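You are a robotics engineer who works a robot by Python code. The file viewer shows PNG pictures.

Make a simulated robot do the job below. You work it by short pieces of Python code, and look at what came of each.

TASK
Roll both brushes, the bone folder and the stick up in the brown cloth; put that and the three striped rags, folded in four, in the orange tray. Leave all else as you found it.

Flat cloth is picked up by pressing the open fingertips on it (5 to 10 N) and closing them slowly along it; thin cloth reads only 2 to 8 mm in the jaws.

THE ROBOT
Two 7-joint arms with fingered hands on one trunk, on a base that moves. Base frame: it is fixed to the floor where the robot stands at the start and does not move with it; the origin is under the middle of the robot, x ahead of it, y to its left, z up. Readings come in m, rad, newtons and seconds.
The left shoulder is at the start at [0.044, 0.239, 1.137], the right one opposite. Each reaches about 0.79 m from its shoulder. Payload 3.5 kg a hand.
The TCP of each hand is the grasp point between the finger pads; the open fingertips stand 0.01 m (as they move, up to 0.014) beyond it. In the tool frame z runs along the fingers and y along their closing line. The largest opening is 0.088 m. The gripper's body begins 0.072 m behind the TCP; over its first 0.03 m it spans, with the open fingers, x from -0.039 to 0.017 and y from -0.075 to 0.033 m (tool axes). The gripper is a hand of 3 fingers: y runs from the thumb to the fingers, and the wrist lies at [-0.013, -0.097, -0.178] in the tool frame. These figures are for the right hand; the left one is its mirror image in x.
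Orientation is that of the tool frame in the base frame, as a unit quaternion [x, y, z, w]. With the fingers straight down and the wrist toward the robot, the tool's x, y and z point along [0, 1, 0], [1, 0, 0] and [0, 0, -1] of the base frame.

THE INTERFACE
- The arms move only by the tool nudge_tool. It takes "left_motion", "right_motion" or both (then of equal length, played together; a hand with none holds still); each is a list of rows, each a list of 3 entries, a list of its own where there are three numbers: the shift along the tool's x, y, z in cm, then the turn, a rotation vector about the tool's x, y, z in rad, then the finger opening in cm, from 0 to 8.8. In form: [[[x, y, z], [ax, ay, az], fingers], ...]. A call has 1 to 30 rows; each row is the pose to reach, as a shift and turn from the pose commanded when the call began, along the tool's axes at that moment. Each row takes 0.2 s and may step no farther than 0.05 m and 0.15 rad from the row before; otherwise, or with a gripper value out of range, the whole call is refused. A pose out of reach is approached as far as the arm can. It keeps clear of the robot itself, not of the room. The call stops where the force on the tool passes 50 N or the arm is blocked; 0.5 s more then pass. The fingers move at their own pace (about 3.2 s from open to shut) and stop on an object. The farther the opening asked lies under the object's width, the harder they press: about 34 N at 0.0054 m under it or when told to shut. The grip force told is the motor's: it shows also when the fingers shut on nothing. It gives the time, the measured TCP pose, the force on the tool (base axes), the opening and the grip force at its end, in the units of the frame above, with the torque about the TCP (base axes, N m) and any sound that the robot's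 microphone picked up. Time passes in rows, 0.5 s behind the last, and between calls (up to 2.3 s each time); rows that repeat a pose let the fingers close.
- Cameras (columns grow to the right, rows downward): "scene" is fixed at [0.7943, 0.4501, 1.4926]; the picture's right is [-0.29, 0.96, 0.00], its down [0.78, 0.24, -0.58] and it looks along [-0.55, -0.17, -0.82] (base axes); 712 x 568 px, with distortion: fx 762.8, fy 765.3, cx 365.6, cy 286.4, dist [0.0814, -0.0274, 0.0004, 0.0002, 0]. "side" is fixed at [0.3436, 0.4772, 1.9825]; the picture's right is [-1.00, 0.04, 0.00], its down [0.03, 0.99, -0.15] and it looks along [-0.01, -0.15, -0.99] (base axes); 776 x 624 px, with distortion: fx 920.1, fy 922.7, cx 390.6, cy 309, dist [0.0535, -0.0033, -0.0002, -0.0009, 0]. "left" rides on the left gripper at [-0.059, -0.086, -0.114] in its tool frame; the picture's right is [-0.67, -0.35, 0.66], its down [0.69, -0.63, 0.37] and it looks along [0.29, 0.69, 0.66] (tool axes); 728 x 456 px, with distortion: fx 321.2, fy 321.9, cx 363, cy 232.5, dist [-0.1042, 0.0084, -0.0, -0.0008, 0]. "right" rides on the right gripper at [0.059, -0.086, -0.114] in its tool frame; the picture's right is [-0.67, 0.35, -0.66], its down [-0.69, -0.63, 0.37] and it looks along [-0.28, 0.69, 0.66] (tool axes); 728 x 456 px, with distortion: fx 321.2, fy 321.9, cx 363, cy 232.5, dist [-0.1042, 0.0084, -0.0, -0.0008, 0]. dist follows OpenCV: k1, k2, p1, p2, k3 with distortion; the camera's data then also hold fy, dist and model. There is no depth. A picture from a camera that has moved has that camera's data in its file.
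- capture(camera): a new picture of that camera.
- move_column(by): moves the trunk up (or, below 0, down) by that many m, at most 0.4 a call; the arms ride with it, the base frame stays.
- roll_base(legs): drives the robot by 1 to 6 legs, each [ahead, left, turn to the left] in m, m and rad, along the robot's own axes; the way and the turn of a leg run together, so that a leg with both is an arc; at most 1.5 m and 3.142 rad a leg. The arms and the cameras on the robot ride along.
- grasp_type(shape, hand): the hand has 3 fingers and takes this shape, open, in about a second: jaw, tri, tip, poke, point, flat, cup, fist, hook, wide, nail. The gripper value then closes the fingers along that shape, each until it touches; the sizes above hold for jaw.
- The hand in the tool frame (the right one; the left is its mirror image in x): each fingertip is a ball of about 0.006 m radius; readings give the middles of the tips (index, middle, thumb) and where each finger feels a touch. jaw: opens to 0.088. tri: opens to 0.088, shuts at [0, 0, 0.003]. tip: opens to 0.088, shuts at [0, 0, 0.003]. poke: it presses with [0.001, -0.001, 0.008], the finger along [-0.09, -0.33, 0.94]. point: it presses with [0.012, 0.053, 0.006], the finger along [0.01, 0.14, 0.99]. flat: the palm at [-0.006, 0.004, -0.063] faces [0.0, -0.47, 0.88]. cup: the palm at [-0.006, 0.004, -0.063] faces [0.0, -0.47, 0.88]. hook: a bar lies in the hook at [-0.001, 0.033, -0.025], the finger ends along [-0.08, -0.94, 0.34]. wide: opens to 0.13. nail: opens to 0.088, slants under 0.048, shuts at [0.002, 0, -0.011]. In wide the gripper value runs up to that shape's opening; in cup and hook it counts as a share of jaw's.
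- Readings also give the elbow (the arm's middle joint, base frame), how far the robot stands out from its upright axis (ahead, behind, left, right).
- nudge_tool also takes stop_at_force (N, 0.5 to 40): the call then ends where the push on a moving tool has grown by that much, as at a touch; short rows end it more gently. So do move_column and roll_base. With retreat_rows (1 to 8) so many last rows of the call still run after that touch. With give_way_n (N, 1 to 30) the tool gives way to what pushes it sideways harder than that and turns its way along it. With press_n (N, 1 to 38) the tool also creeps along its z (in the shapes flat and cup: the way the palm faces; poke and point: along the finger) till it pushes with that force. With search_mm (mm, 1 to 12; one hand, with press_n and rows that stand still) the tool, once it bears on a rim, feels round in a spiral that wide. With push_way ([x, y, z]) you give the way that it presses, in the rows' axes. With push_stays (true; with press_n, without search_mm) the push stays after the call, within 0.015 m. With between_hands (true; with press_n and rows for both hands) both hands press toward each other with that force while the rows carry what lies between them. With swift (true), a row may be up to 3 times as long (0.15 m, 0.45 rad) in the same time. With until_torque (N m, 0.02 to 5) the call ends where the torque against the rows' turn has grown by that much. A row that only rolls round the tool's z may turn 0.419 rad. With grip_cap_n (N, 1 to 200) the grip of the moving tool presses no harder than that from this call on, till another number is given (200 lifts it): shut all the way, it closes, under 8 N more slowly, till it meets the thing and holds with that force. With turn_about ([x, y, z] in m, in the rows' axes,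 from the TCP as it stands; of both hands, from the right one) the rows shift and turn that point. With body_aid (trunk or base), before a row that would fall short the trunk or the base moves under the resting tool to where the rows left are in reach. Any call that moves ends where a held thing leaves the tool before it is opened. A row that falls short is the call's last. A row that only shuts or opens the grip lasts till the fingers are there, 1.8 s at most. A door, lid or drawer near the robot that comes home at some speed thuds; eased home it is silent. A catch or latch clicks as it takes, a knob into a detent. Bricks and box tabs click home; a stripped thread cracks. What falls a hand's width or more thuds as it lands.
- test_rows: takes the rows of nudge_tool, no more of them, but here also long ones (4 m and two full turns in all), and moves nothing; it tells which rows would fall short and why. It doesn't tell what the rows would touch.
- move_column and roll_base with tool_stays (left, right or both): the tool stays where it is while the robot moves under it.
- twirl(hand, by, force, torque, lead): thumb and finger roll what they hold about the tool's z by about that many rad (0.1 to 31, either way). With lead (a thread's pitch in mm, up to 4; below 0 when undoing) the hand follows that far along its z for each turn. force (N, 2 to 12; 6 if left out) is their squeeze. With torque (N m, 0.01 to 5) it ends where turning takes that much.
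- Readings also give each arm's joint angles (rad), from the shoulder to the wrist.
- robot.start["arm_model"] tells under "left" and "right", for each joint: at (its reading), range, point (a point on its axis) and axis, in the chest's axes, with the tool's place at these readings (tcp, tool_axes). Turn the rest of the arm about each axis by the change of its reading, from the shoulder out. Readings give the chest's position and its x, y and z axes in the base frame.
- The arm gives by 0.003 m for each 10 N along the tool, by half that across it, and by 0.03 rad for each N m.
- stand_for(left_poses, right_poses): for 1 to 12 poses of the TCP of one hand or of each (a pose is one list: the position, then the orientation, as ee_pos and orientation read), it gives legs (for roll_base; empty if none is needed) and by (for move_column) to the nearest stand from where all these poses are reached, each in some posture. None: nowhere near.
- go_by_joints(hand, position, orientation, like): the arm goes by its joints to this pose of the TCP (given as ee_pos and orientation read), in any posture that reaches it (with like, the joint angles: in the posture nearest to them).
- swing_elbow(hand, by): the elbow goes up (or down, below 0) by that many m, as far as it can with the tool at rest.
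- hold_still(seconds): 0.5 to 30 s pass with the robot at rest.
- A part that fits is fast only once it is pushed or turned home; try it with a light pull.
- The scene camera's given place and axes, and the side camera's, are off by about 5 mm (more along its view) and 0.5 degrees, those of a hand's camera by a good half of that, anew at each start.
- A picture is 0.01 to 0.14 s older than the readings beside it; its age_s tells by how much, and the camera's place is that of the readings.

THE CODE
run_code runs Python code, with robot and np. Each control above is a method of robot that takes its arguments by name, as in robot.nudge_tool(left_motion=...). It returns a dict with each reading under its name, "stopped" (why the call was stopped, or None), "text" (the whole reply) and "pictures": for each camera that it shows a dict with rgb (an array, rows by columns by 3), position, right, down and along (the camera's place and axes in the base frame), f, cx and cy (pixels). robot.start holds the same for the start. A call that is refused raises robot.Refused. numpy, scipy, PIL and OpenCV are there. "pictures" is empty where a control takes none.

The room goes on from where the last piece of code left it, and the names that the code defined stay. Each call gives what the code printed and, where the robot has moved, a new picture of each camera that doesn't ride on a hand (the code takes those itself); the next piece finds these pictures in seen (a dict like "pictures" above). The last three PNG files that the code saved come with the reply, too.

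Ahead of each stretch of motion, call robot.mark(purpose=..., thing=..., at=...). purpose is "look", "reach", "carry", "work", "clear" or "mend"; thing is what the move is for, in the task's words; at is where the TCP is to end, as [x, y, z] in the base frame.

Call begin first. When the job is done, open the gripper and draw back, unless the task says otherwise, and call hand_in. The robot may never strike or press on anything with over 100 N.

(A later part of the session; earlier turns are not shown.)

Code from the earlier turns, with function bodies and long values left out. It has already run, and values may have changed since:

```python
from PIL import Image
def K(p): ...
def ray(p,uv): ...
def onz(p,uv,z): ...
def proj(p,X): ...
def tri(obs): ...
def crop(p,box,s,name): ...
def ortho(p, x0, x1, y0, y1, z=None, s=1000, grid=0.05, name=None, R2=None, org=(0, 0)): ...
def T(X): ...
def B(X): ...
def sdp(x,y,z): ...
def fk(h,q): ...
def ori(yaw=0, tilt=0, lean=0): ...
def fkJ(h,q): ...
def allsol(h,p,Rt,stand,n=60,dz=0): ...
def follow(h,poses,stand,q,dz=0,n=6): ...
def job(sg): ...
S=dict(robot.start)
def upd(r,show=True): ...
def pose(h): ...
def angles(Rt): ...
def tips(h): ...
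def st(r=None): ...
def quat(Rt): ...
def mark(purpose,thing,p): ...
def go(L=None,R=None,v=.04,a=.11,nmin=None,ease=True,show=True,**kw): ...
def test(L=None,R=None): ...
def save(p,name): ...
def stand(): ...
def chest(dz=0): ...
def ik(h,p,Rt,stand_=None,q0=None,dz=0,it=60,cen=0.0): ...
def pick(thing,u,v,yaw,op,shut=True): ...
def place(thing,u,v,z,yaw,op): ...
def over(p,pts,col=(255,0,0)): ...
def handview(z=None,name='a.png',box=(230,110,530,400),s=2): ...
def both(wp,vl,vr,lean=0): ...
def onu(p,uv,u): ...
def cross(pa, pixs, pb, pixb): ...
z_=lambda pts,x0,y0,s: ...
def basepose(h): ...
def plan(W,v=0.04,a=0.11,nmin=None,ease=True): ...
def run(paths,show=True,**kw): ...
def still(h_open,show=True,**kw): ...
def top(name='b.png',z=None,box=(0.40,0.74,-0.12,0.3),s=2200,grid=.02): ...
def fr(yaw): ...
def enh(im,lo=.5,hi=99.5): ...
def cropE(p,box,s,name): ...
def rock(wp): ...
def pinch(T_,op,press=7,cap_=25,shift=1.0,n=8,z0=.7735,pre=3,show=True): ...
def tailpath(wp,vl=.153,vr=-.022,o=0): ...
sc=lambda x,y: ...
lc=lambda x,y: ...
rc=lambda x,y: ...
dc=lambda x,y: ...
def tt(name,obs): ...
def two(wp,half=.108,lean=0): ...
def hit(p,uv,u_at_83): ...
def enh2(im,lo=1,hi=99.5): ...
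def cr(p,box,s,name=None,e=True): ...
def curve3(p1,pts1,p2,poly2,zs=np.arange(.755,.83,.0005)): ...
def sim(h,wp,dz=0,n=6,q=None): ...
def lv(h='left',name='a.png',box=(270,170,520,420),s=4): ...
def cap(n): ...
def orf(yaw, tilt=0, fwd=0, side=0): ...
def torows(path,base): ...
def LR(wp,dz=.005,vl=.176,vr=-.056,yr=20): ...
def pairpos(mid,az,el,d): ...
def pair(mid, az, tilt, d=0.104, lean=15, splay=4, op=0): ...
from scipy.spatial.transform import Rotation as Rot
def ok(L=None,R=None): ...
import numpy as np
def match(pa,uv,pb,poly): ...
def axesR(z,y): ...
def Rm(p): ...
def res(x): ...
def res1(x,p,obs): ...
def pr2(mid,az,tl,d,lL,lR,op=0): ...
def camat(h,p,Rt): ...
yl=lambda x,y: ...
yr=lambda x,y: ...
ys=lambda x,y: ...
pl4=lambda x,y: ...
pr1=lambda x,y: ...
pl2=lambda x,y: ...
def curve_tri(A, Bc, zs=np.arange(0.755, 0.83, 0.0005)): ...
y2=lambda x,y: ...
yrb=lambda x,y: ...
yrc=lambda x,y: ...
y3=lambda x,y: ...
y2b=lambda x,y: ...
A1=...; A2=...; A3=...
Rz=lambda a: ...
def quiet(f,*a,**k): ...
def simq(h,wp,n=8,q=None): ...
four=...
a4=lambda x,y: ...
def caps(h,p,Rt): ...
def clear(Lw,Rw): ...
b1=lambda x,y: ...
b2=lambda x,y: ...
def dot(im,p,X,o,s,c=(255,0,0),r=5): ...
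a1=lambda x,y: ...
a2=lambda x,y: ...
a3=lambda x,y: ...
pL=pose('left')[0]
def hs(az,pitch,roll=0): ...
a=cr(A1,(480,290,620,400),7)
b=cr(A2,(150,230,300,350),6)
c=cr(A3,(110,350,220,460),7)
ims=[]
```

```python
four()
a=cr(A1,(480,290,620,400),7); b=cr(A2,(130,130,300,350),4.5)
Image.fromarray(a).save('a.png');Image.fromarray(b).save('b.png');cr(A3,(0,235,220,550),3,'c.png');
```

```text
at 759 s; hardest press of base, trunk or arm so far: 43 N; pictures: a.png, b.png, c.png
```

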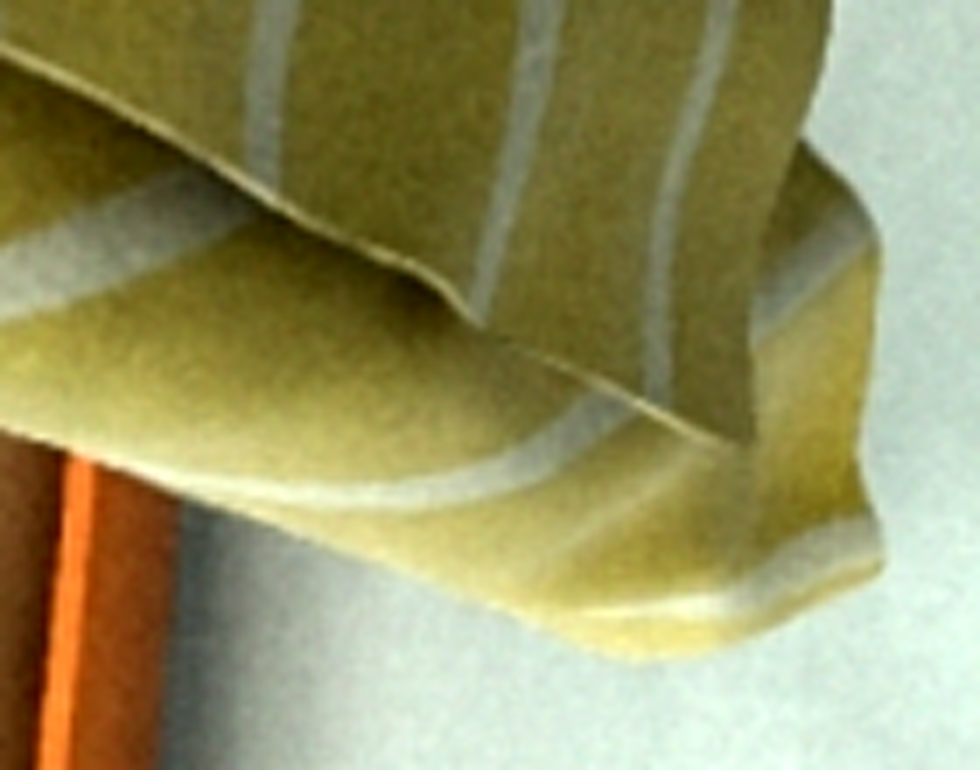

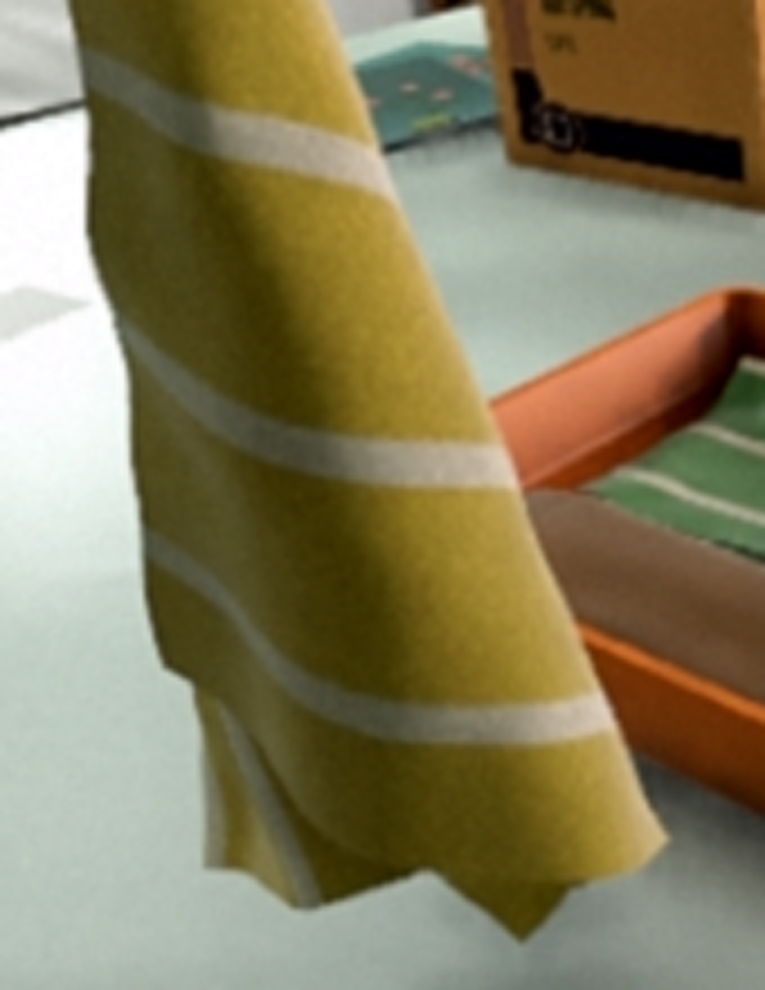

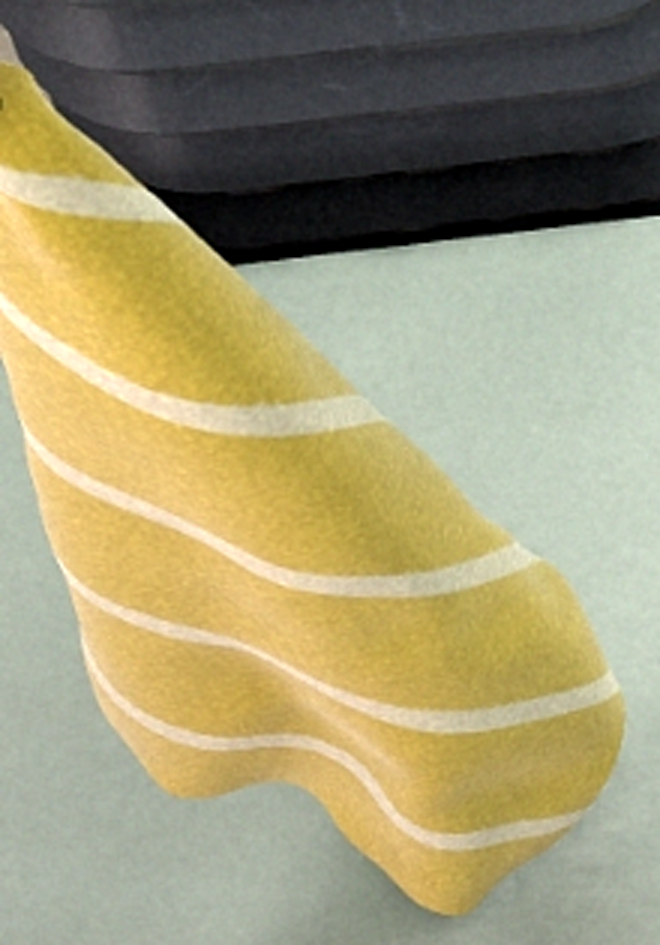

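```python
a1=lambda x,y:(A1,(480+x/7-.43,290+y/7-.43)); a2=lambda x,y:(A2,(130+x/4.5-.39,130+y/4.5-.39))
tt('Cb',[a1(755,452),a2(165,668)])
tt('s5',[a1(657,405),a2(143,550)])
tt('s4',[a1(478,320),a2(118,318)])
tt('s3',[a1(262,188),a2(85,70)])
tt('inner s1 bottom',[a1(875,225),a2(308,905)])
tt('inner s2 bottom',[a1(880,540),a2(212,865)])
print('flap stripe 5');curve_tri([a2(175,565),a2(215,600),a2(260,660),a2(320,705)],[a1(657,405),a1(655,300),a1(665,200),a1(690,110),a1(725,10),a1(740,-60),a1(735,-140)],zs=np.arange(0.88,0.96,0.0005))
print('inner s1');curve_tri([a2(232,735),a2(260,790),a2(290,860)],[a1(755,315),a1(810,265),a1(875,225)],zs=np.arange(0.8,0.96,0.0005))
print(pose('left')[0])
```

```text
Cb [ 0.5806 -0.0816  0.9074] [array([0.1, 0. ]), array([ 0.1, -0.1])]
s5 [ 0.583  -0.0872  0.9383] [array([0.9, 0.3]), array([ 0.7, -0.5])]
s4 [ 0.5874 -0.0962  0.9887] [array([-0.7, -0.3]), array([-0.5,  0.3])]
s3 [ 0.5898 -0.1067  1.0356] [array([-0.1, -0.1]), array([-0.1,  0.1])]
inner s1 bottom [ 0.579  -0.1123  0.8557] [array([-0.2, -0.1]), array([-0.2,  0.1])]
inner s2 bottom [ 0.5796 -0.0674  0.8426] [array([-0.1, -0. ]), array([-0.,  0.])]
flap stripe 5
[ 0.5851 -0.0927  0.935 ] 0.03
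[ 0.5876 -0.0995  0.9275] 0.07
[ 0.5934 -0.0977  0.908 ] 0.08
[ 0.5792 -0.1468  0.927 ] 0.16
inner s1
[ 0.5809 -0.1017  0.898 ] 0.12
[ 0.581  -0.1053  0.8845] 0.2
[ 0.5804 -0.1089  0.8665] 0.19
[ 0.6111 -0.1096  1.1395]
at 759 s; hardest press of base, trunk or arm so far: 43 N; pictures: none, as the robot has not moved
```

```python
L=[((0.64,-0.075,1.142),ori(-15,0,-10),0),((0.65,-0.075,1.125),ori(8,0,-12),0),((0.643,-0.135,1.085),ori(10,0,-14),0),((0.632,-0.215,1.04),ori(10,0,-16),0)]
R=[((0.565,-0.31,0.98),ori(0,12,-55),0.03),((0.56,-0.32,0.96),ori(-10,10,-62),0.03),((0.55,-0.335,0.93),ori(-22,6,-68),0.03),((0.545,-0.345,0.89),hs(55,16),0.03)]
sim('left',L);sim('right',R); o=ok(L,R); print(o)
P=plan({'left':L,'right':R},0.025,0.1); print(len(P['left']),[float(clear(a,b)[0]) for a,b in zip(P['left'],P['right'])])
for az in (35,45,60):
  for pt in (10,20):
    Rr=hs(az,pt); G_=np.array((0.61,-0.21,0.83)); wp=R+[(G_-0.06*Rr[:,2],Rr,0.03),(G_,Rr,0.03)]
    w,q,e=simq('right',wp); print(az,pt,round(w,4),q.round(2),e.round(2),ok(R=wp)[0])
```

```text
l [ 0.64  -0.075  1.142] [-15.  -0. -10.] [ 1.67  0.84 -1.11  1.94  1.78 -1.96  1.75] 0.0 [0.49 0.21 1.27]
l [ 0.65  -0.075  1.125] [  8.  -0. -12.] [ 1.91  0.74 -1.43  1.8   1.93 -2.02  2.18] 0.0 [0.49 0.17 1.33]
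l [ 0.643 -0.135  1.085] [ 10.  -0. -14.] [ 1.99  0.51 -1.59  1.65  1.94 -1.93  2.27] 0.0 [0.5  0.09 1.33]
l [ 0.632 -0.215  1.04 ] [ 10.  -0. -16.] [ 2.01  0.19 -1.66  1.37  1.96 -1.89  2.28] 0.0 [0.49 0.   1.3 ]
r [ 0.565 -0.31   0.98 ] [  0.  12. -55.] [-0.01  0.52  0.05  2.23  1.44 -1.09  0.79] 0.0 [ 0.19 -0.53  0.94]
r [ 0.56 -0.32  0.96] [-10.  10. -62.] [-0.13  0.4   0.07  2.23  1.35 -0.96  0.77] 0.0 [ 0.15 -0.5   0.92]
r [ 0.55  -0.335  0.93 ] [-22.   6. -68.] [-0.27  0.26  0.07  2.21  1.23 -0.8   0.75] 0.0 [ 0.11 -0.45  0.92]
r [ 0.545 -0.345  0.89 ] [-35.  -0. -74.] [-0.37  0.11  0.04  2.14  1.11 -0.59  0.72] 0.0 [ 0.08 -0.41  0.92]
(True, 'every row is in reach\nleft fingertips at the last pose, as now bent (base frame): [[0.672, 0.069, 1.036], [0.662, 0.077, 1.04], [0.667, 0.068, 1.04]]\nright fingertips at the last pose, as now bent (base frame): [[0.661, -0.084, 0.894], [0.661, -0.087, 0.88], [0.62, -0.078, 0.889]]')
18 [0.218, 0.227, 0.238, 0.249, 0.259, 0.263, 0.259, 0.254, 0.251, 0.251, 0.25, 0.236, 0.218, 0.206, 0.193, 0.183, 0.176, 0.173]
35 10 0.0001 [-0.25 -0.35 -0.2   1.66  0.92  0.15  0.1 ] [ 0.13 -0.27  0.92] False
35 20 0.0001 [-0.25 -0.34 -0.26  1.76 -0.94 -0.31  2.1 ] [ 0.13 -0.27  0.92] False
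45 10 0.0 [-0.21 -0.22 -0.2   1.69  0.71 -0.04  0.51] [ 0.14 -0.3   0.91] False
45 20 0.0 [-0.23 -0.33 -0.16  1.79  0.14 -0.29  1.  ] [ 0.14 -0.27  0.92] True
60 10 0.0 [-0.09  0.09 -0.31  1.69  1.09 -0.14  0.47] [ 0.17 -0.39  0.9 ] True
60 20 0.0 [-0.12 -0.04 -0.21  1.79  0.63 -0.43  0.84] [ 0.16 -0.36  0.9 ] True
at 759 s; hardest press of base, trunk or arm so far: 43 N; pictures: scene, side
```

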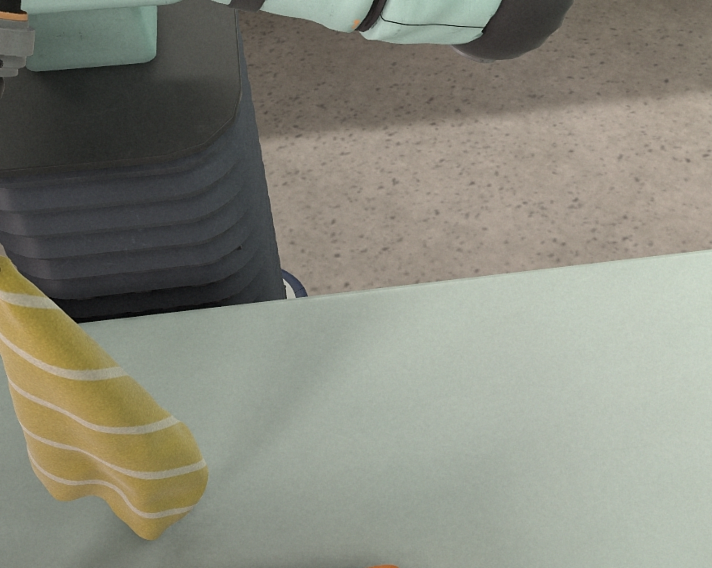

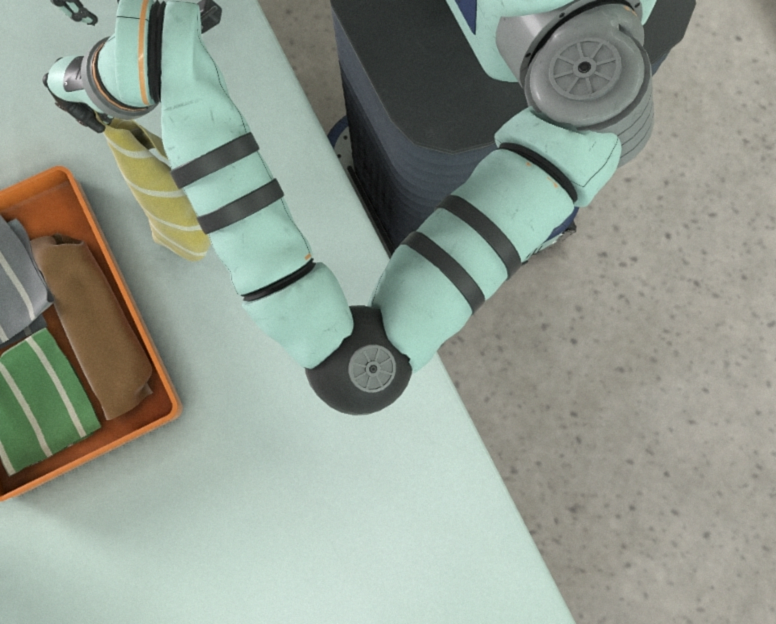

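```python
R=[((0.568,-0.305,0.98),ori(2,11,-53),0.03),((0.565,-0.315,0.96),ori(-8,8,-59),0.03),((0.56,-0.325,0.925),ori(-18,4,-65),0.03),((0.558,-0.335,0.885),hs(62,18),0.03)]
o=ok(L,R); print(o[0])
if o[0]:
    mark('work','yellow striped rag',(0.632,-0.215,1.04))
    go(L=L,R=R,v=0.02,a=0.08)
    four()
    print(T(S['right_elbow']),T(S['left_elbow']))
```

```text
True
t 764.0 stopped: None []
  l [ 0.6325 -0.2158  1.0402] [ 10.3   0.  -15.9] w 0.0 g 28.0 F [0.  0.  0.2] q [ 1.82  0.18 -1.42  1.36  1.89 -2.2   2.38]
  r [ 0.5579 -0.3352  0.8848] [-27.7   0.2 -72.2] w 0.0283 g 0.1 F [-0.3  1.8  0.5] q [-0.29  0.25  0.    2.09  1.2  -0.62  0.73]
[ 0.1025 -0.446   0.919 ] [0.5025 0.0148 1.252 ]
at 767 s; hardest press of base, trunk or arm so far: 43 N; pictures: scene, side, c.png
```

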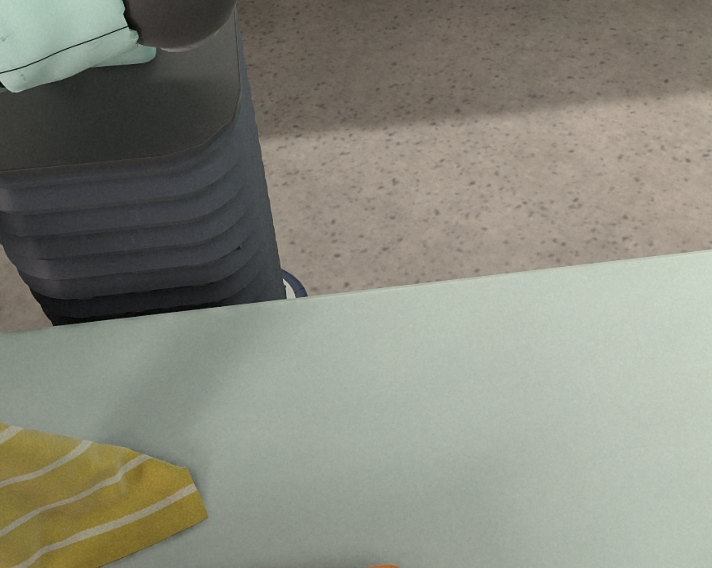

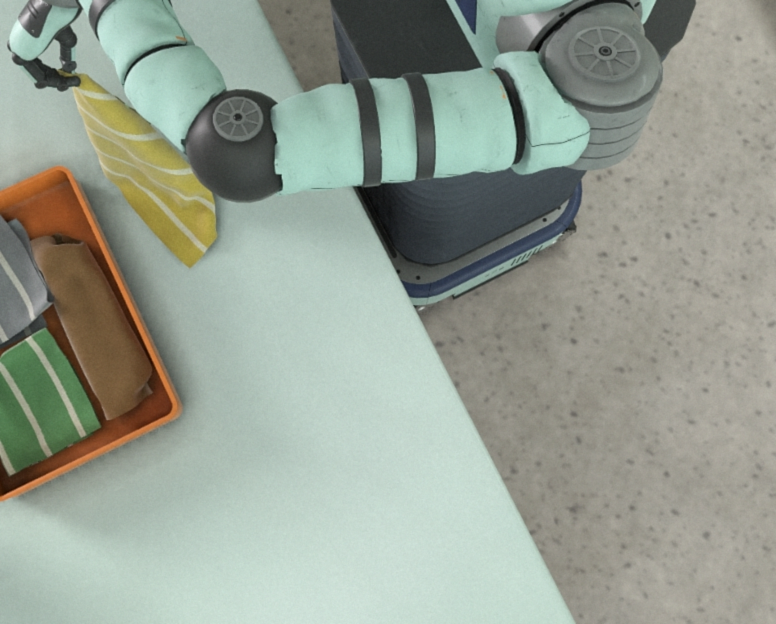

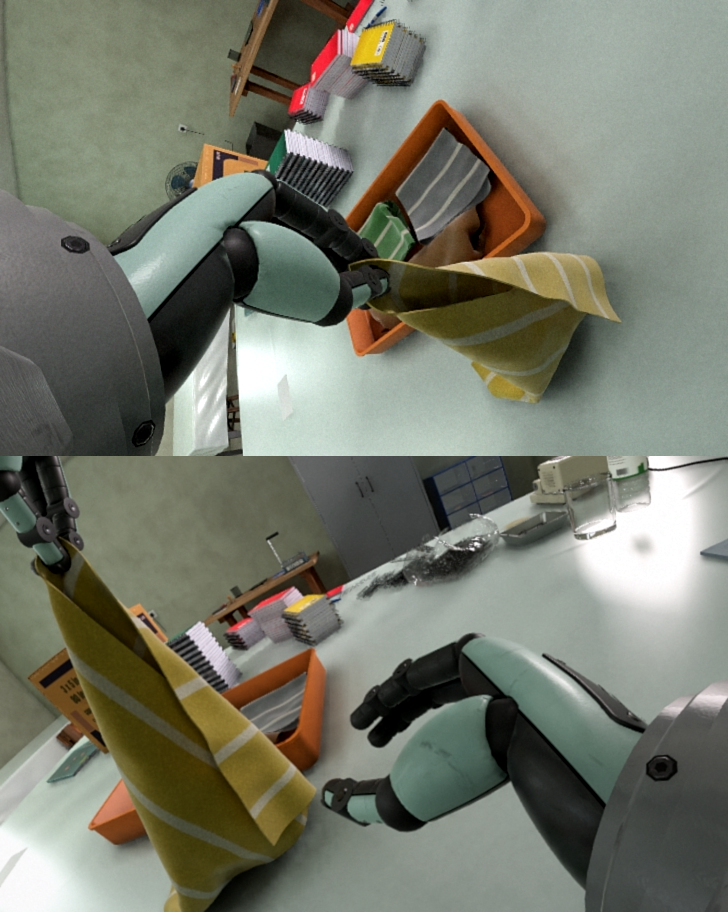

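```python
cr(A1,(450,235,640,410),5.5,'a.png')
cr(A2,(140,190,340,440),4.2,'b.png');
print(T(A1['position']),T(A2['position']))
```

```text
[ 0.5631 -0.3168  1.1345] [ 0.4426 -0.3768  0.9787]
at 767 s; hardest press of base, trunk or arm so far: 43 N; pictures: a.png, b.png
```

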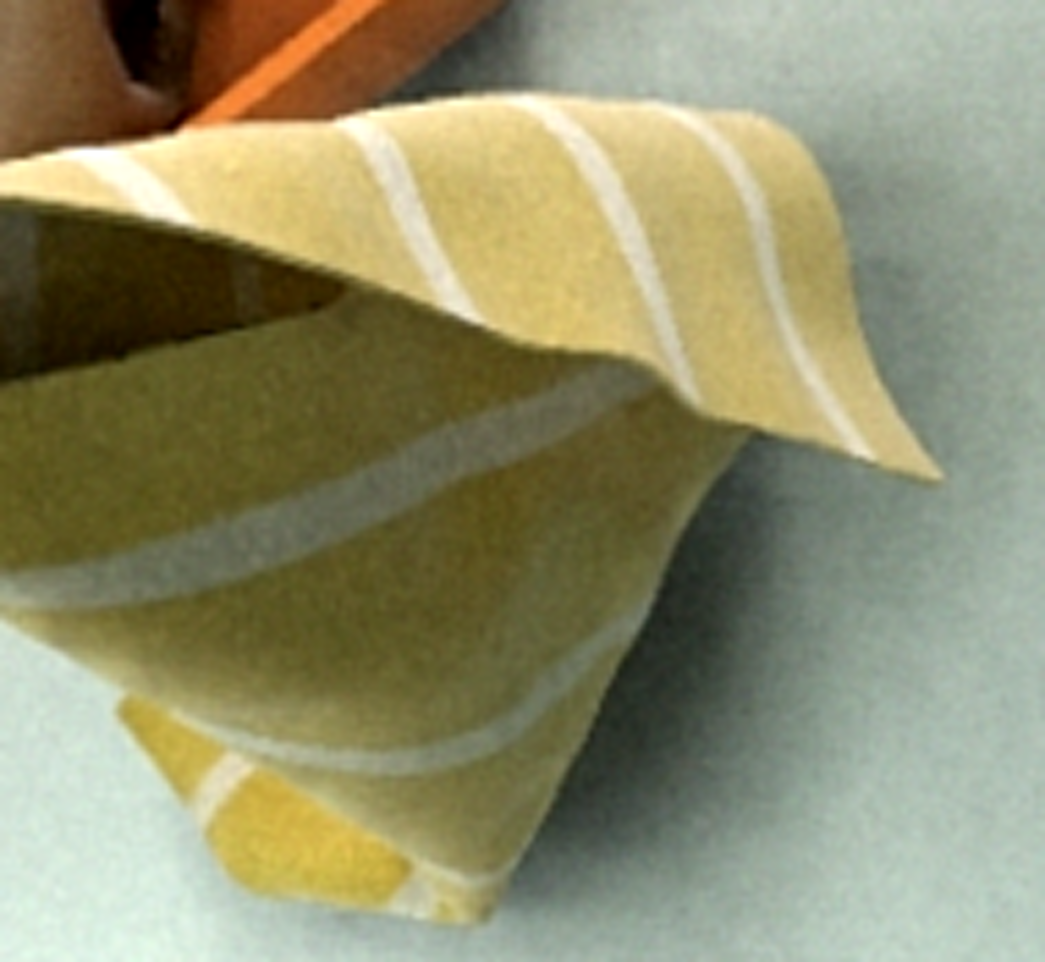

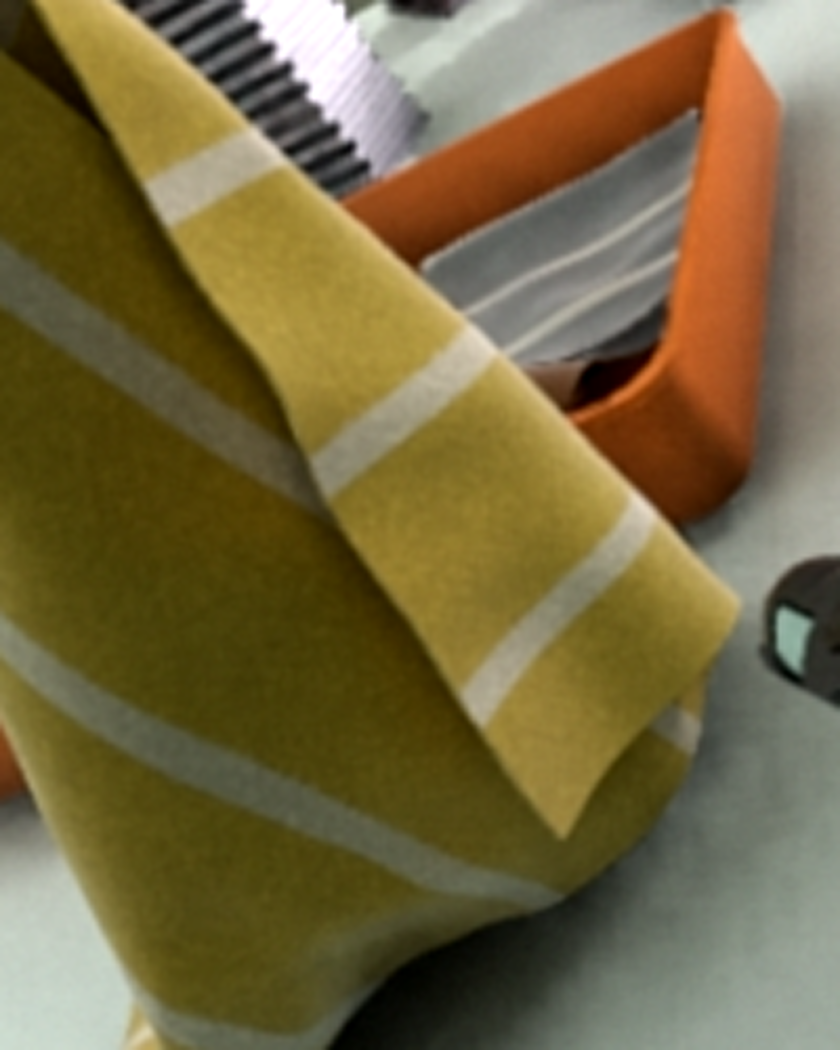

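```python
a1=lambda x,y:(A1,(450+x/5.5-.41,235+y/5.5-.41)); a2=lambda x,y:(A2,(140+x/4.2-.38,190+y/4.2-.38))
tt('Cb',[a1(945,483),a2(563,840)])
tt('s5',[a1(866,458),a2(474,715)])
tt('s4',[a1(690,405),a2(320,480)])
tt('s3',[a1(468,318),a2(158,205)])
print('long edge');curve_tri([a2(590,795),a2(620,755),a2(660,715),a2(700,670),a2(735,615)],[a1(945,483),a1(900,415),a1(865,350),a1(850,270),a1(830,190),a1(800,140),a1(760,115)],zs=np.arange(0.77,0.86,0.0005))
print('stripe5');curve_tri([a2(500,675),a2(545,620),a2(600,570),a2(640,515)],[a1(866,458),a1(810,400),a1(780,330),a1(765,250),a1(745,180),a1(700,125),a1(665,105)],zs=np.arange(0.78,0.88,0.0005))
print('inner s2');curve_tri([a2(540,892),a2(440,870),a2(300,820),a2(150,740)],[a1(640,620),a1(560,685),a1(470,748),a1(370,765),a1(270,750),a1(190,715)],zs=np.arange(0.77,0.9,0.0005))
print('inner s1');curve_tri([a2(300,485),a2(200,420),a2(100,345)],[a1(655,375),a1(560,405),a1(400,475),a1(250,545),a1(100,590),a1(0,590)],zs=np.arange(0.8,0.97,0.0005))
```

```text
Cb [ 0.5945 -0.2365  0.8082] [array([-2.3,  6.4]), array([ 6. , -5.4])]
s5 [ 0.6    -0.2371  0.838 ] [array([-2.1,  5.7]), array([ 5.5, -4.5])]
s4 [ 0.6109 -0.2366  0.8853] [array([-1.3,  3.3]), array([ 3.3, -2.3])]
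s3 [ 0.6226 -0.2378  0.9339] [array([-0.5,  1.3]), array([ 1.2, -0.7])]
long edge
[ 0.5958 -0.2393  0.812 ] 3.81
[ 0.6066 -0.2412  0.8075] 0.09
[ 0.6239 -0.2407  0.796 ] 0.19
[ 0.6379 -0.2453  0.79  ] 0.09
[ 0.6561 -0.2492  0.784 ] 0.04
stripe5
[ 0.6012 -0.2397  0.841 ] 2.99
[ 0.6206 -0.2392  0.8325] 0.28
[ 0.6382 -0.2432  0.8245] 0.11
[ 0.6598 -0.245   0.817 ] 0.1
inner s2
[ 0.6136 -0.1951  0.77  ] 22.41
[ 0.6084 -0.1874  0.7925] 7.68
[ 0.5979 -0.1864  0.829 ] 0.16
[ 0.5921 -0.1854  0.8635] 0.4
inner s1
[ 0.6226 -0.2194  0.879 ] 0.33
[ 0.6191 -0.217   0.9   ] 0.31
[ 0.6161 -0.2158  0.9205] 0.56
at 767 s; hardest press of base, trunk or arm so far: 43 N; pictures: none, as the robot has not moved
```

```python
G_=np.array((0.613,-0.240,0.820))
for az in (25,32,40,48):
  for pt in (12,20,28):
    Rr=hs(az,pt); wp=[(G_-0.05*Rr[:,2],Rr,0.04),(G_,Rr,0.04)]
    w,q,e=simq('right',wp); o=ok(R=wp); print(az,pt,round(w,4),q.round(2),e.round(2),o[0],'' if o[0] else o[1][:150])
```

```text
25 12 0.0002 [-0.13 -0.09 -0.44  1.63  1.38  0.71 -0.38] [ 0.15 -0.34  0.9 ] False right hand would fall short: row 1, 2 (row 1: joint 7 at its end (1 is at the shoulder); short by 0.004 m and 0.035 rad; another posture of the arm re
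25 20 0.0001 [-0.2  -0.24 -0.33  1.71 -1.23 -0.58  2.66] [ 0.14 -0.3   0.91] True 
25 28 0.0 [-0.17 -0.22 -0.36  1.77 -0.93 -0.77  2.4 ] [ 0.15 -0.3   0.91] True 
32 12 0.0003 [-0.24 -0.34 -0.15  1.66  1.13  0.15 -0.1 ] [ 0.14 -0.27  0.92] True 
32 20 0.0001 [-0.24 -0.34 -0.18  1.75 -0.97 -0.28  2.13] [ 0.13 -0.27  0.92] True 
32 28 0.0 [-0.2  -0.25 -0.28  1.81 -0.74 -0.58  2.04] [ 0.14 -0.29  0.91] True 
40 12 0.0 [-0.22 -0.27 -0.12  1.69  0.64 -0.04  0.53] [ 0.14 -0.29  0.91] True 
40 20 0.0 [-0.23 -0.34 -0.1   1.77  0.06 -0.24  1.05] [ 0.14 -0.27  0.92] True 
40 28 0.0 [-0.21 -0.28 -0.18  1.84 -0.27 -0.47  1.47] [ 0.14 -0.29  0.91] True 
48 12 0.0 [-0.18 -0.11 -0.17  1.7   0.8  -0.12  0.55] [ 0.14 -0.34  0.9 ] True 
48 20 0.0 [-0.19 -0.2  -0.12  1.78  0.39 -0.32  0.9 ] [ 0.14 -0.31  0.91] True 
48 28 0.0 [-0.18 -0.18 -0.16  1.85  0.1  -0.51  1.2 ] [ 0.15 -0.32  0.91] True
at 767 s; hardest press of base, trunk or arm so far: 43 N; pictures: scene, side
```

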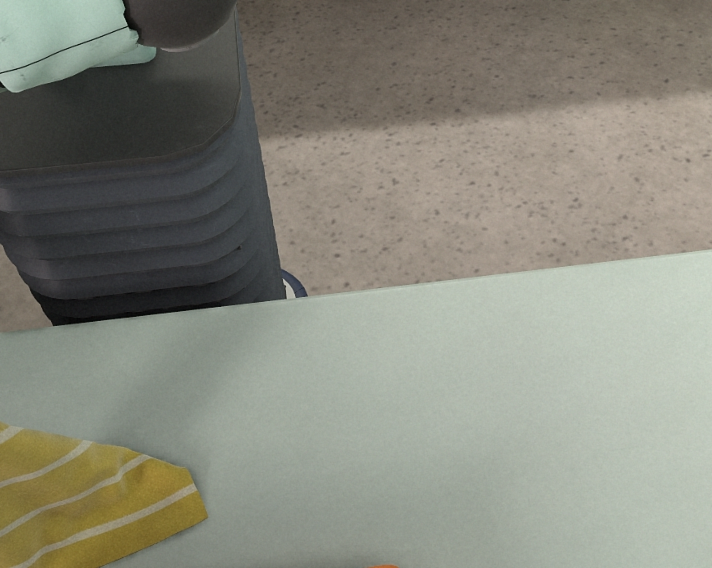

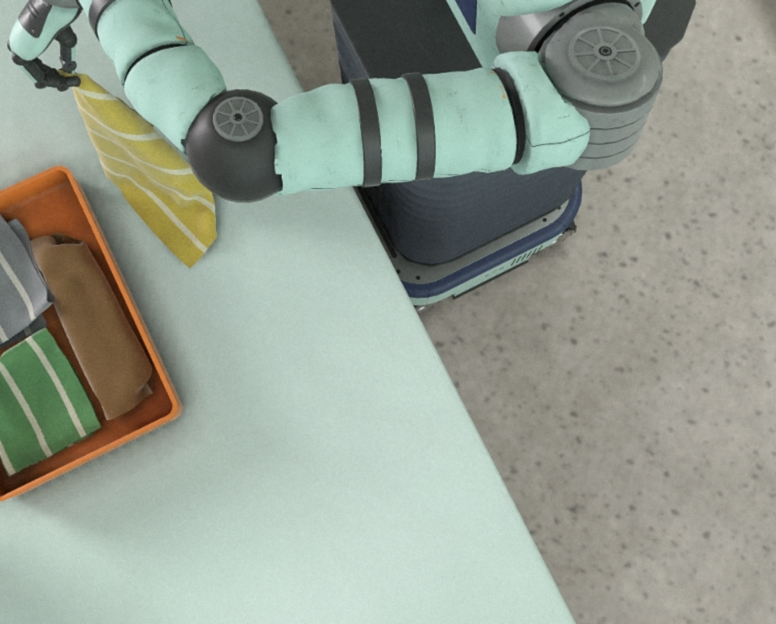

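```python
Rr=hs(38,17)
R=[(G_-0.05*Rr[:,2],Rr,0.04)]
o=ok(R=R+[(G_,Rr,0.04)]); print(o[0])
if o[0]:
    mark('reach','yellow striped rag',G_)
    go(R=R,v=0.025,a=0.09)
    four()
    cr(A1,(480,235,680,410),5,'a.png')
    cr(A2,(170,150,420,420),4,'b.png')
    print(T(S['right_elbow']),tips('right'))
```

```text
True
t 770.3 stopped: None []
  l [ 0.6324 -0.2156  1.0404] [ 10.3  -0.  -15.8] w 0.0 g 27.7 F [-0.7 -1.   0.5] q [ 1.82  0.18 -1.42  1.36  1.89 -2.2   2.38]
  r [ 0.5751 -0.2692  0.8341] [-51.8   0.  -72.6] w 0.0392 g 0.0 F [-0.8 -0.3  1.1] q [-0.28  0.1  -0.4   1.93 -0.86 -0.46  2.5 ]
[ 0.1075 -0.3922  0.909 ] [[ 0.5947 -0.2868  0.8385]
 [ 0.5916 -0.2896  0.8244]
 [ 0.5595 -0.246   0.8323]]
at 770 s; hardest press of base, trunk or arm so far: 43 N; pictures: scene, side, c.png, a.png, b.png
```

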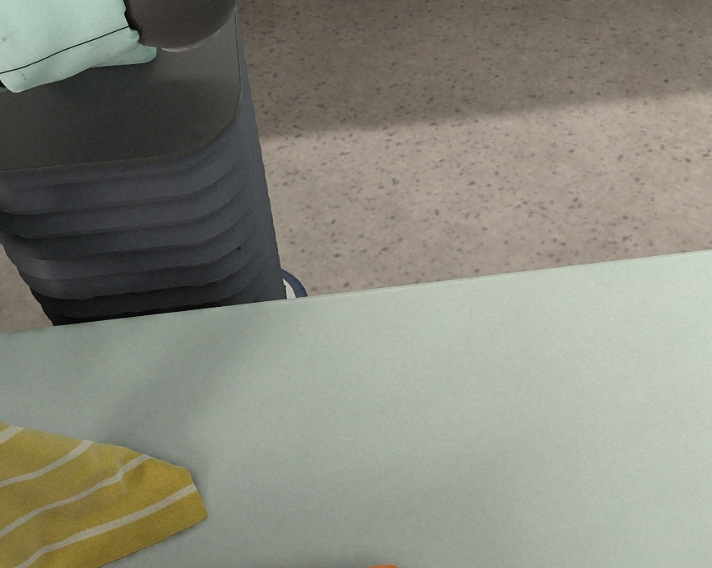

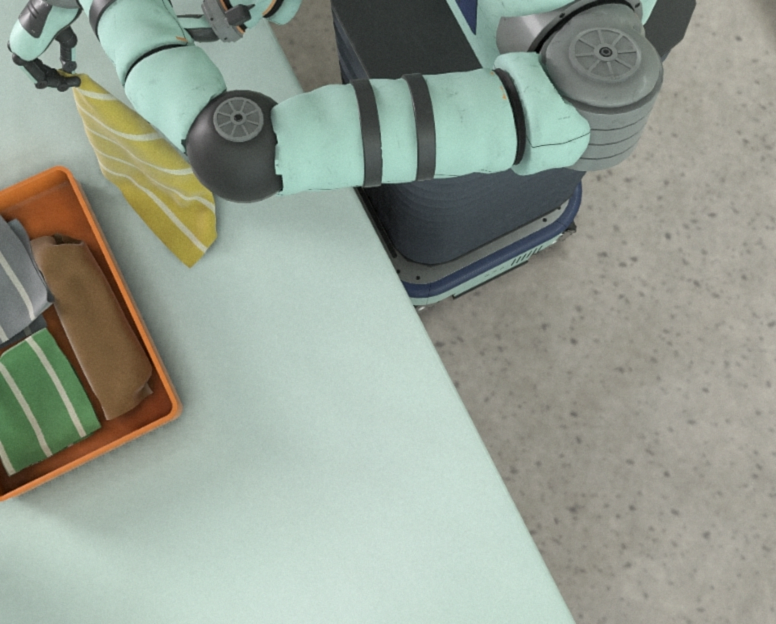

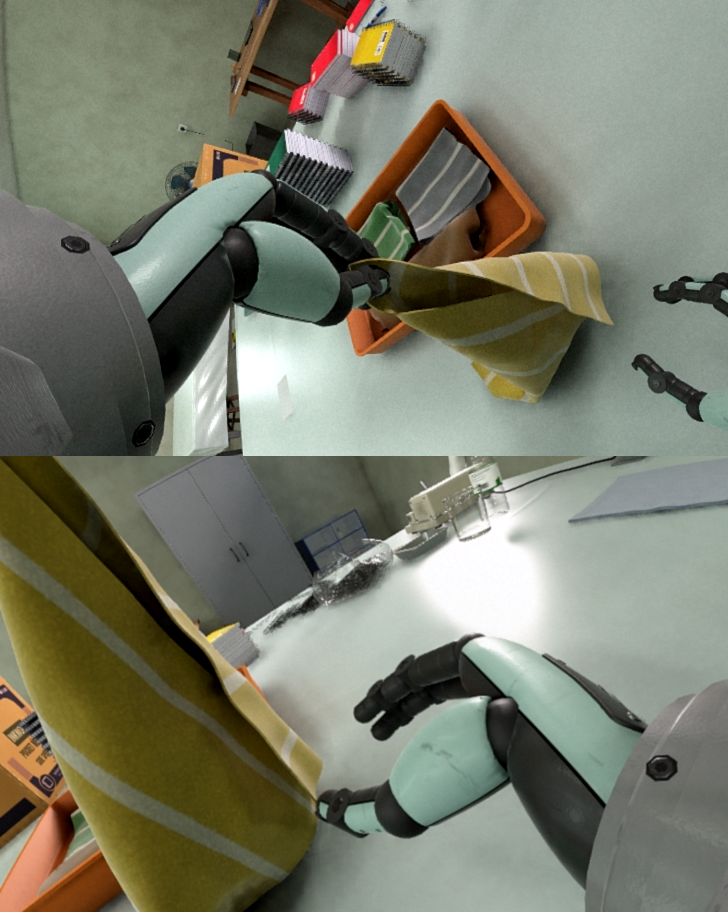

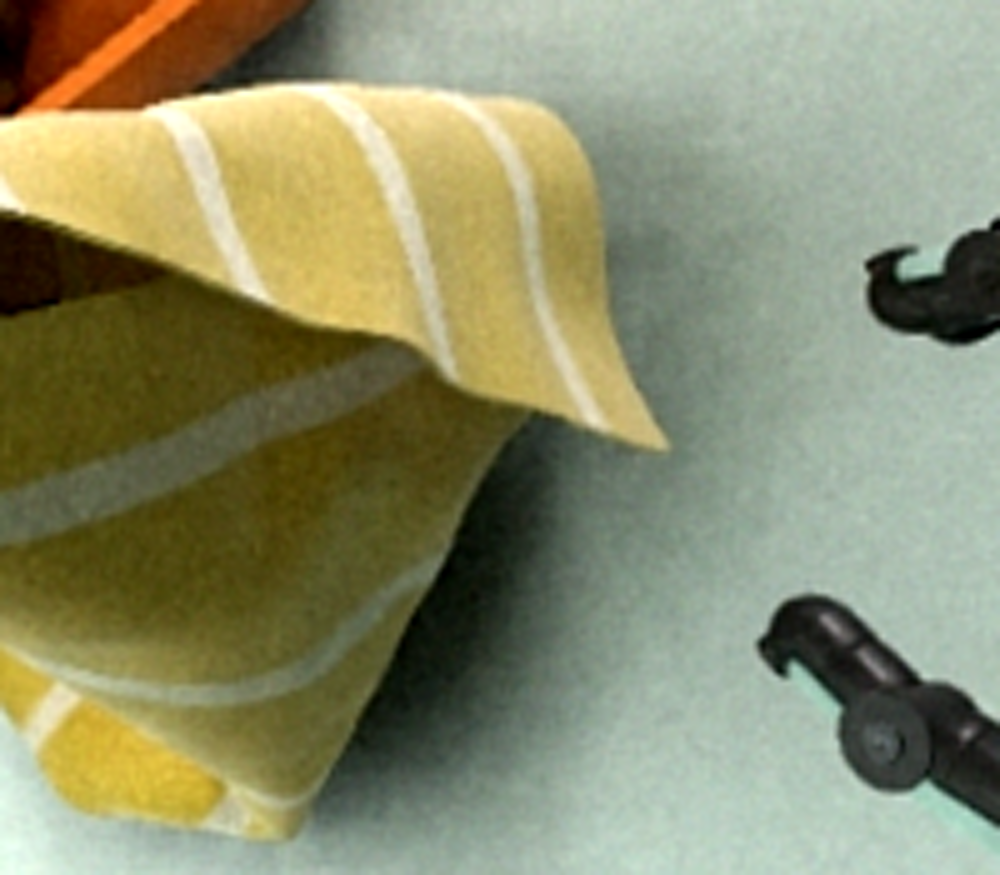

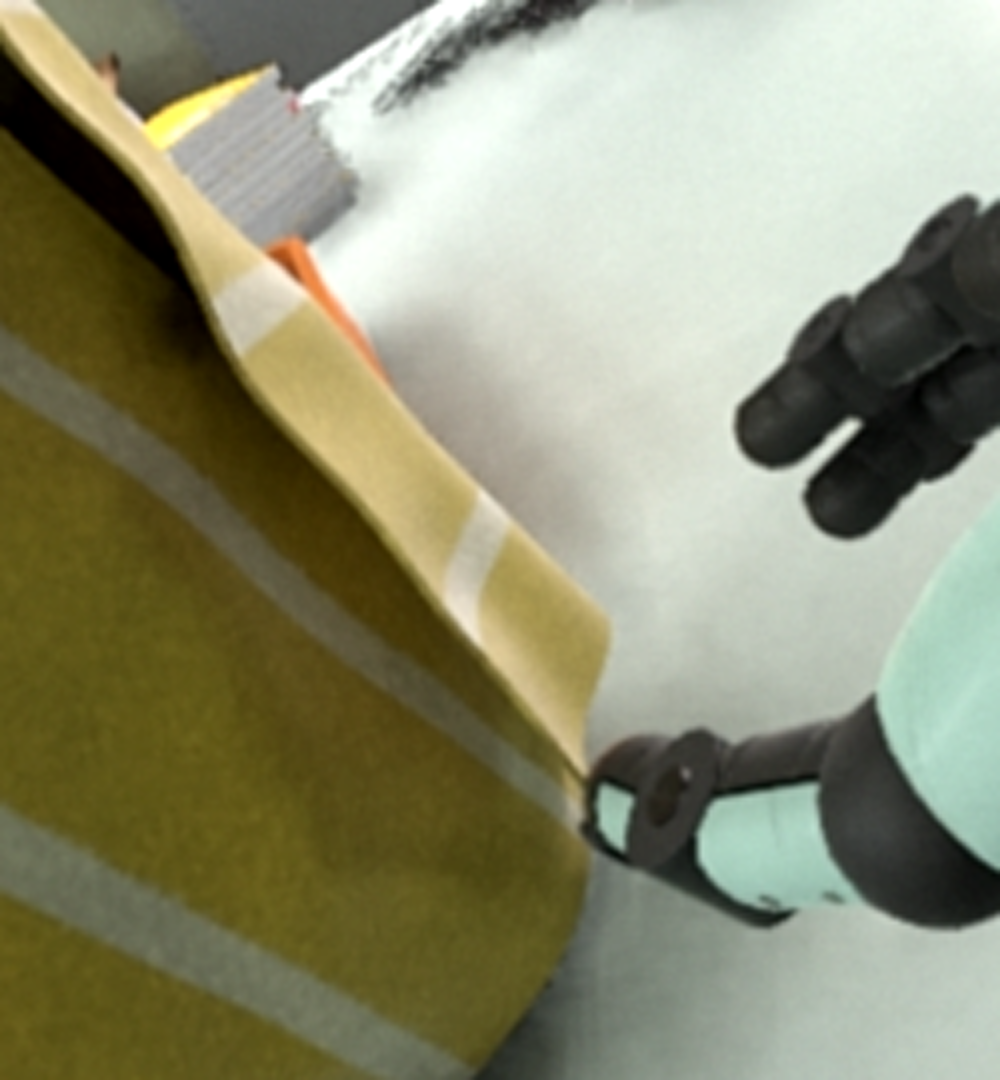

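```python
a1=lambda x,y:(A1,(480+x/5-.4,235+y/5-.4)); a2=lambda x,y:(A2,(170+x/4-.375,150+y/4-.375))
tt('Cb',[a1(670,450),a2(590,788)])
tt('s5',[a1(600,430),a2(460,618)])
tt('s4',[a1(450,378),a2(228,330)])
tt('thumb',[a1(812,628),a2(630,780)])
tt('index',[a1(900,297),a2(778,425)])
print('inner s1');curve_tri([a2(560,805),a2(400,680),a2(200,505),a2(20,370)],[a1(430,355),a1(350,375),a1(200,440),a1(0,520),a1(-150,540)],zs=np.arange(0.78,0.97,0.0005))
print('inner s2');curve_tri([a2(420,1060),a2(300,1000),a2(150,925),a2(20,850)],[a1(440,565),a1(380,615),a1(300,680),a1(200,697),a1(100,683),a1(30,650)],zs=np.arange(0.76,0.9,0.0005))
print('stripe5');curve_tri([a2(468,575),a2(485,540),a2(497,510)],[a1(600,430),a1(560,365),a1(535,280),a1(525,200),a1(500,140),a1(450,95)],zs=np.arange(0.78,0.88,0.0005))
```

```text
Cb [ 0.5994 -0.2373  0.8066] [array([ 3.5, -1.6]), array([-5.1,  2.3])]
s5 [ 0.6035 -0.2384  0.8392] [array([ 3.8, -1.9]), array([-5.7,  2.4])]
s4 [ 0.613  -0.2379  0.8857] [array([ 4. , -2.3]), array([-6.4,  2.1])]
thumb [ 0.565  -0.2461  0.8324] [array([ 3.7, -1.5]), array([-5.8,  2.6])]
index [ 0.5971 -0.2858  0.8375] [array([ 6.3, -1.7]), array([-7.4,  2.9])]
inner s1
[ 0.6318 -0.23    0.78  ] 32.96
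[ 0.6322 -0.2246  0.819 ] 13.99
[ 0.6228 -0.2224  0.865 ] 0.51
[ 0.6208 -0.2175  0.8935] 1.05
inner s2
[ 0.6073 -0.1925  0.7775] 15.58
[ 0.602  -0.1907  0.8055] 3.34
[ 0.5963 -0.1887  0.834 ] 0.11
[ 0.5919 -0.1881  0.8555] 0.35
stripe5
[ 0.672  -0.239   0.8045] 0.05
[ 0.6569 -0.2465  0.8165] 3.09
[ 0.6557 -0.2514  0.8205] 7.74
at 770 s; hardest press of base, trunk or arm so far: 43 N; pictures: none, as the robot has not moved
```

```python
G_=np.array((0.6135,-0.2405,0.8185))
o=ok(R=[(G_,Rr,0.04)]); print(o[0])
if o[0]:
    mark('reach','yellow striped rag',G_)
    go(R=[(G_,Rr,0.04)],v=0.015)
    p1=cap('left');p2=cap('right')
    still({'right':[0.034,0.028,0.022,0.016,0.010,0.004,0,0]},grip_cap_n=28)
    four()
    Image.fromarray(np.hstack([cr(p1,(500,235,700,410),4),cr(A1,(500,235,700,410),4)])).save('a.png')
    Image.fromarray(np.hstack([cr(p2,(230,170,450,420),3.5),cr(A2,(230,170,450,420),3.5)])).save('b.png')
    print(T(S['right_elbow']),S['right_fingertips'])
```

```text
True
t 771.5 stopped: None []
  l [ 0.6326 -0.2154  1.0403] [ 10.4  -0.  -15.8] w 0.0 g 28.4 F [-0.8 -1.   0.6] q [ 1.82  0.18 -1.42  1.36  1.89 -2.21  2.39]
  r [ 0.6146 -0.2405  0.819 ] [-52.3   0.2 -72.9] w 0.0392 g 0.0 F [-1.3  0.2  1. ] q [-0.16 -0.02 -0.36  1.75 -0.99 -0.41  2.53]
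t 774.7 stopped: None []
  l [ 0.6323 -0.2152  1.0405] [ 10.4  -0.  -15.8] w 0.0 g 28.1 F [-0.8 -1.2  0.1] q [ 1.82  0.18 -1.42  1.36  1.89 -2.21  2.39]
  r [ 0.6134 -0.2402  0.819 ] [-52.2   0.2 -73. ] w 0.0059 g 27.9 F [-4.2  2.6  4. ] q [-0.16 -0.02 -0.36  1.75 -0.98 -0.42  2.52]
[ 0.144  -0.3561  0.901 ] [[0.0046, 0.0079, 0.0019], [-0.0092, 0.0057, 0.0022], [-0.0001, 0.0062, -0.0039]]
at 777 s; hardest press of base, trunk or arm so far: 43 N; pictures: scene, side, c.png, a.png, b.png
```

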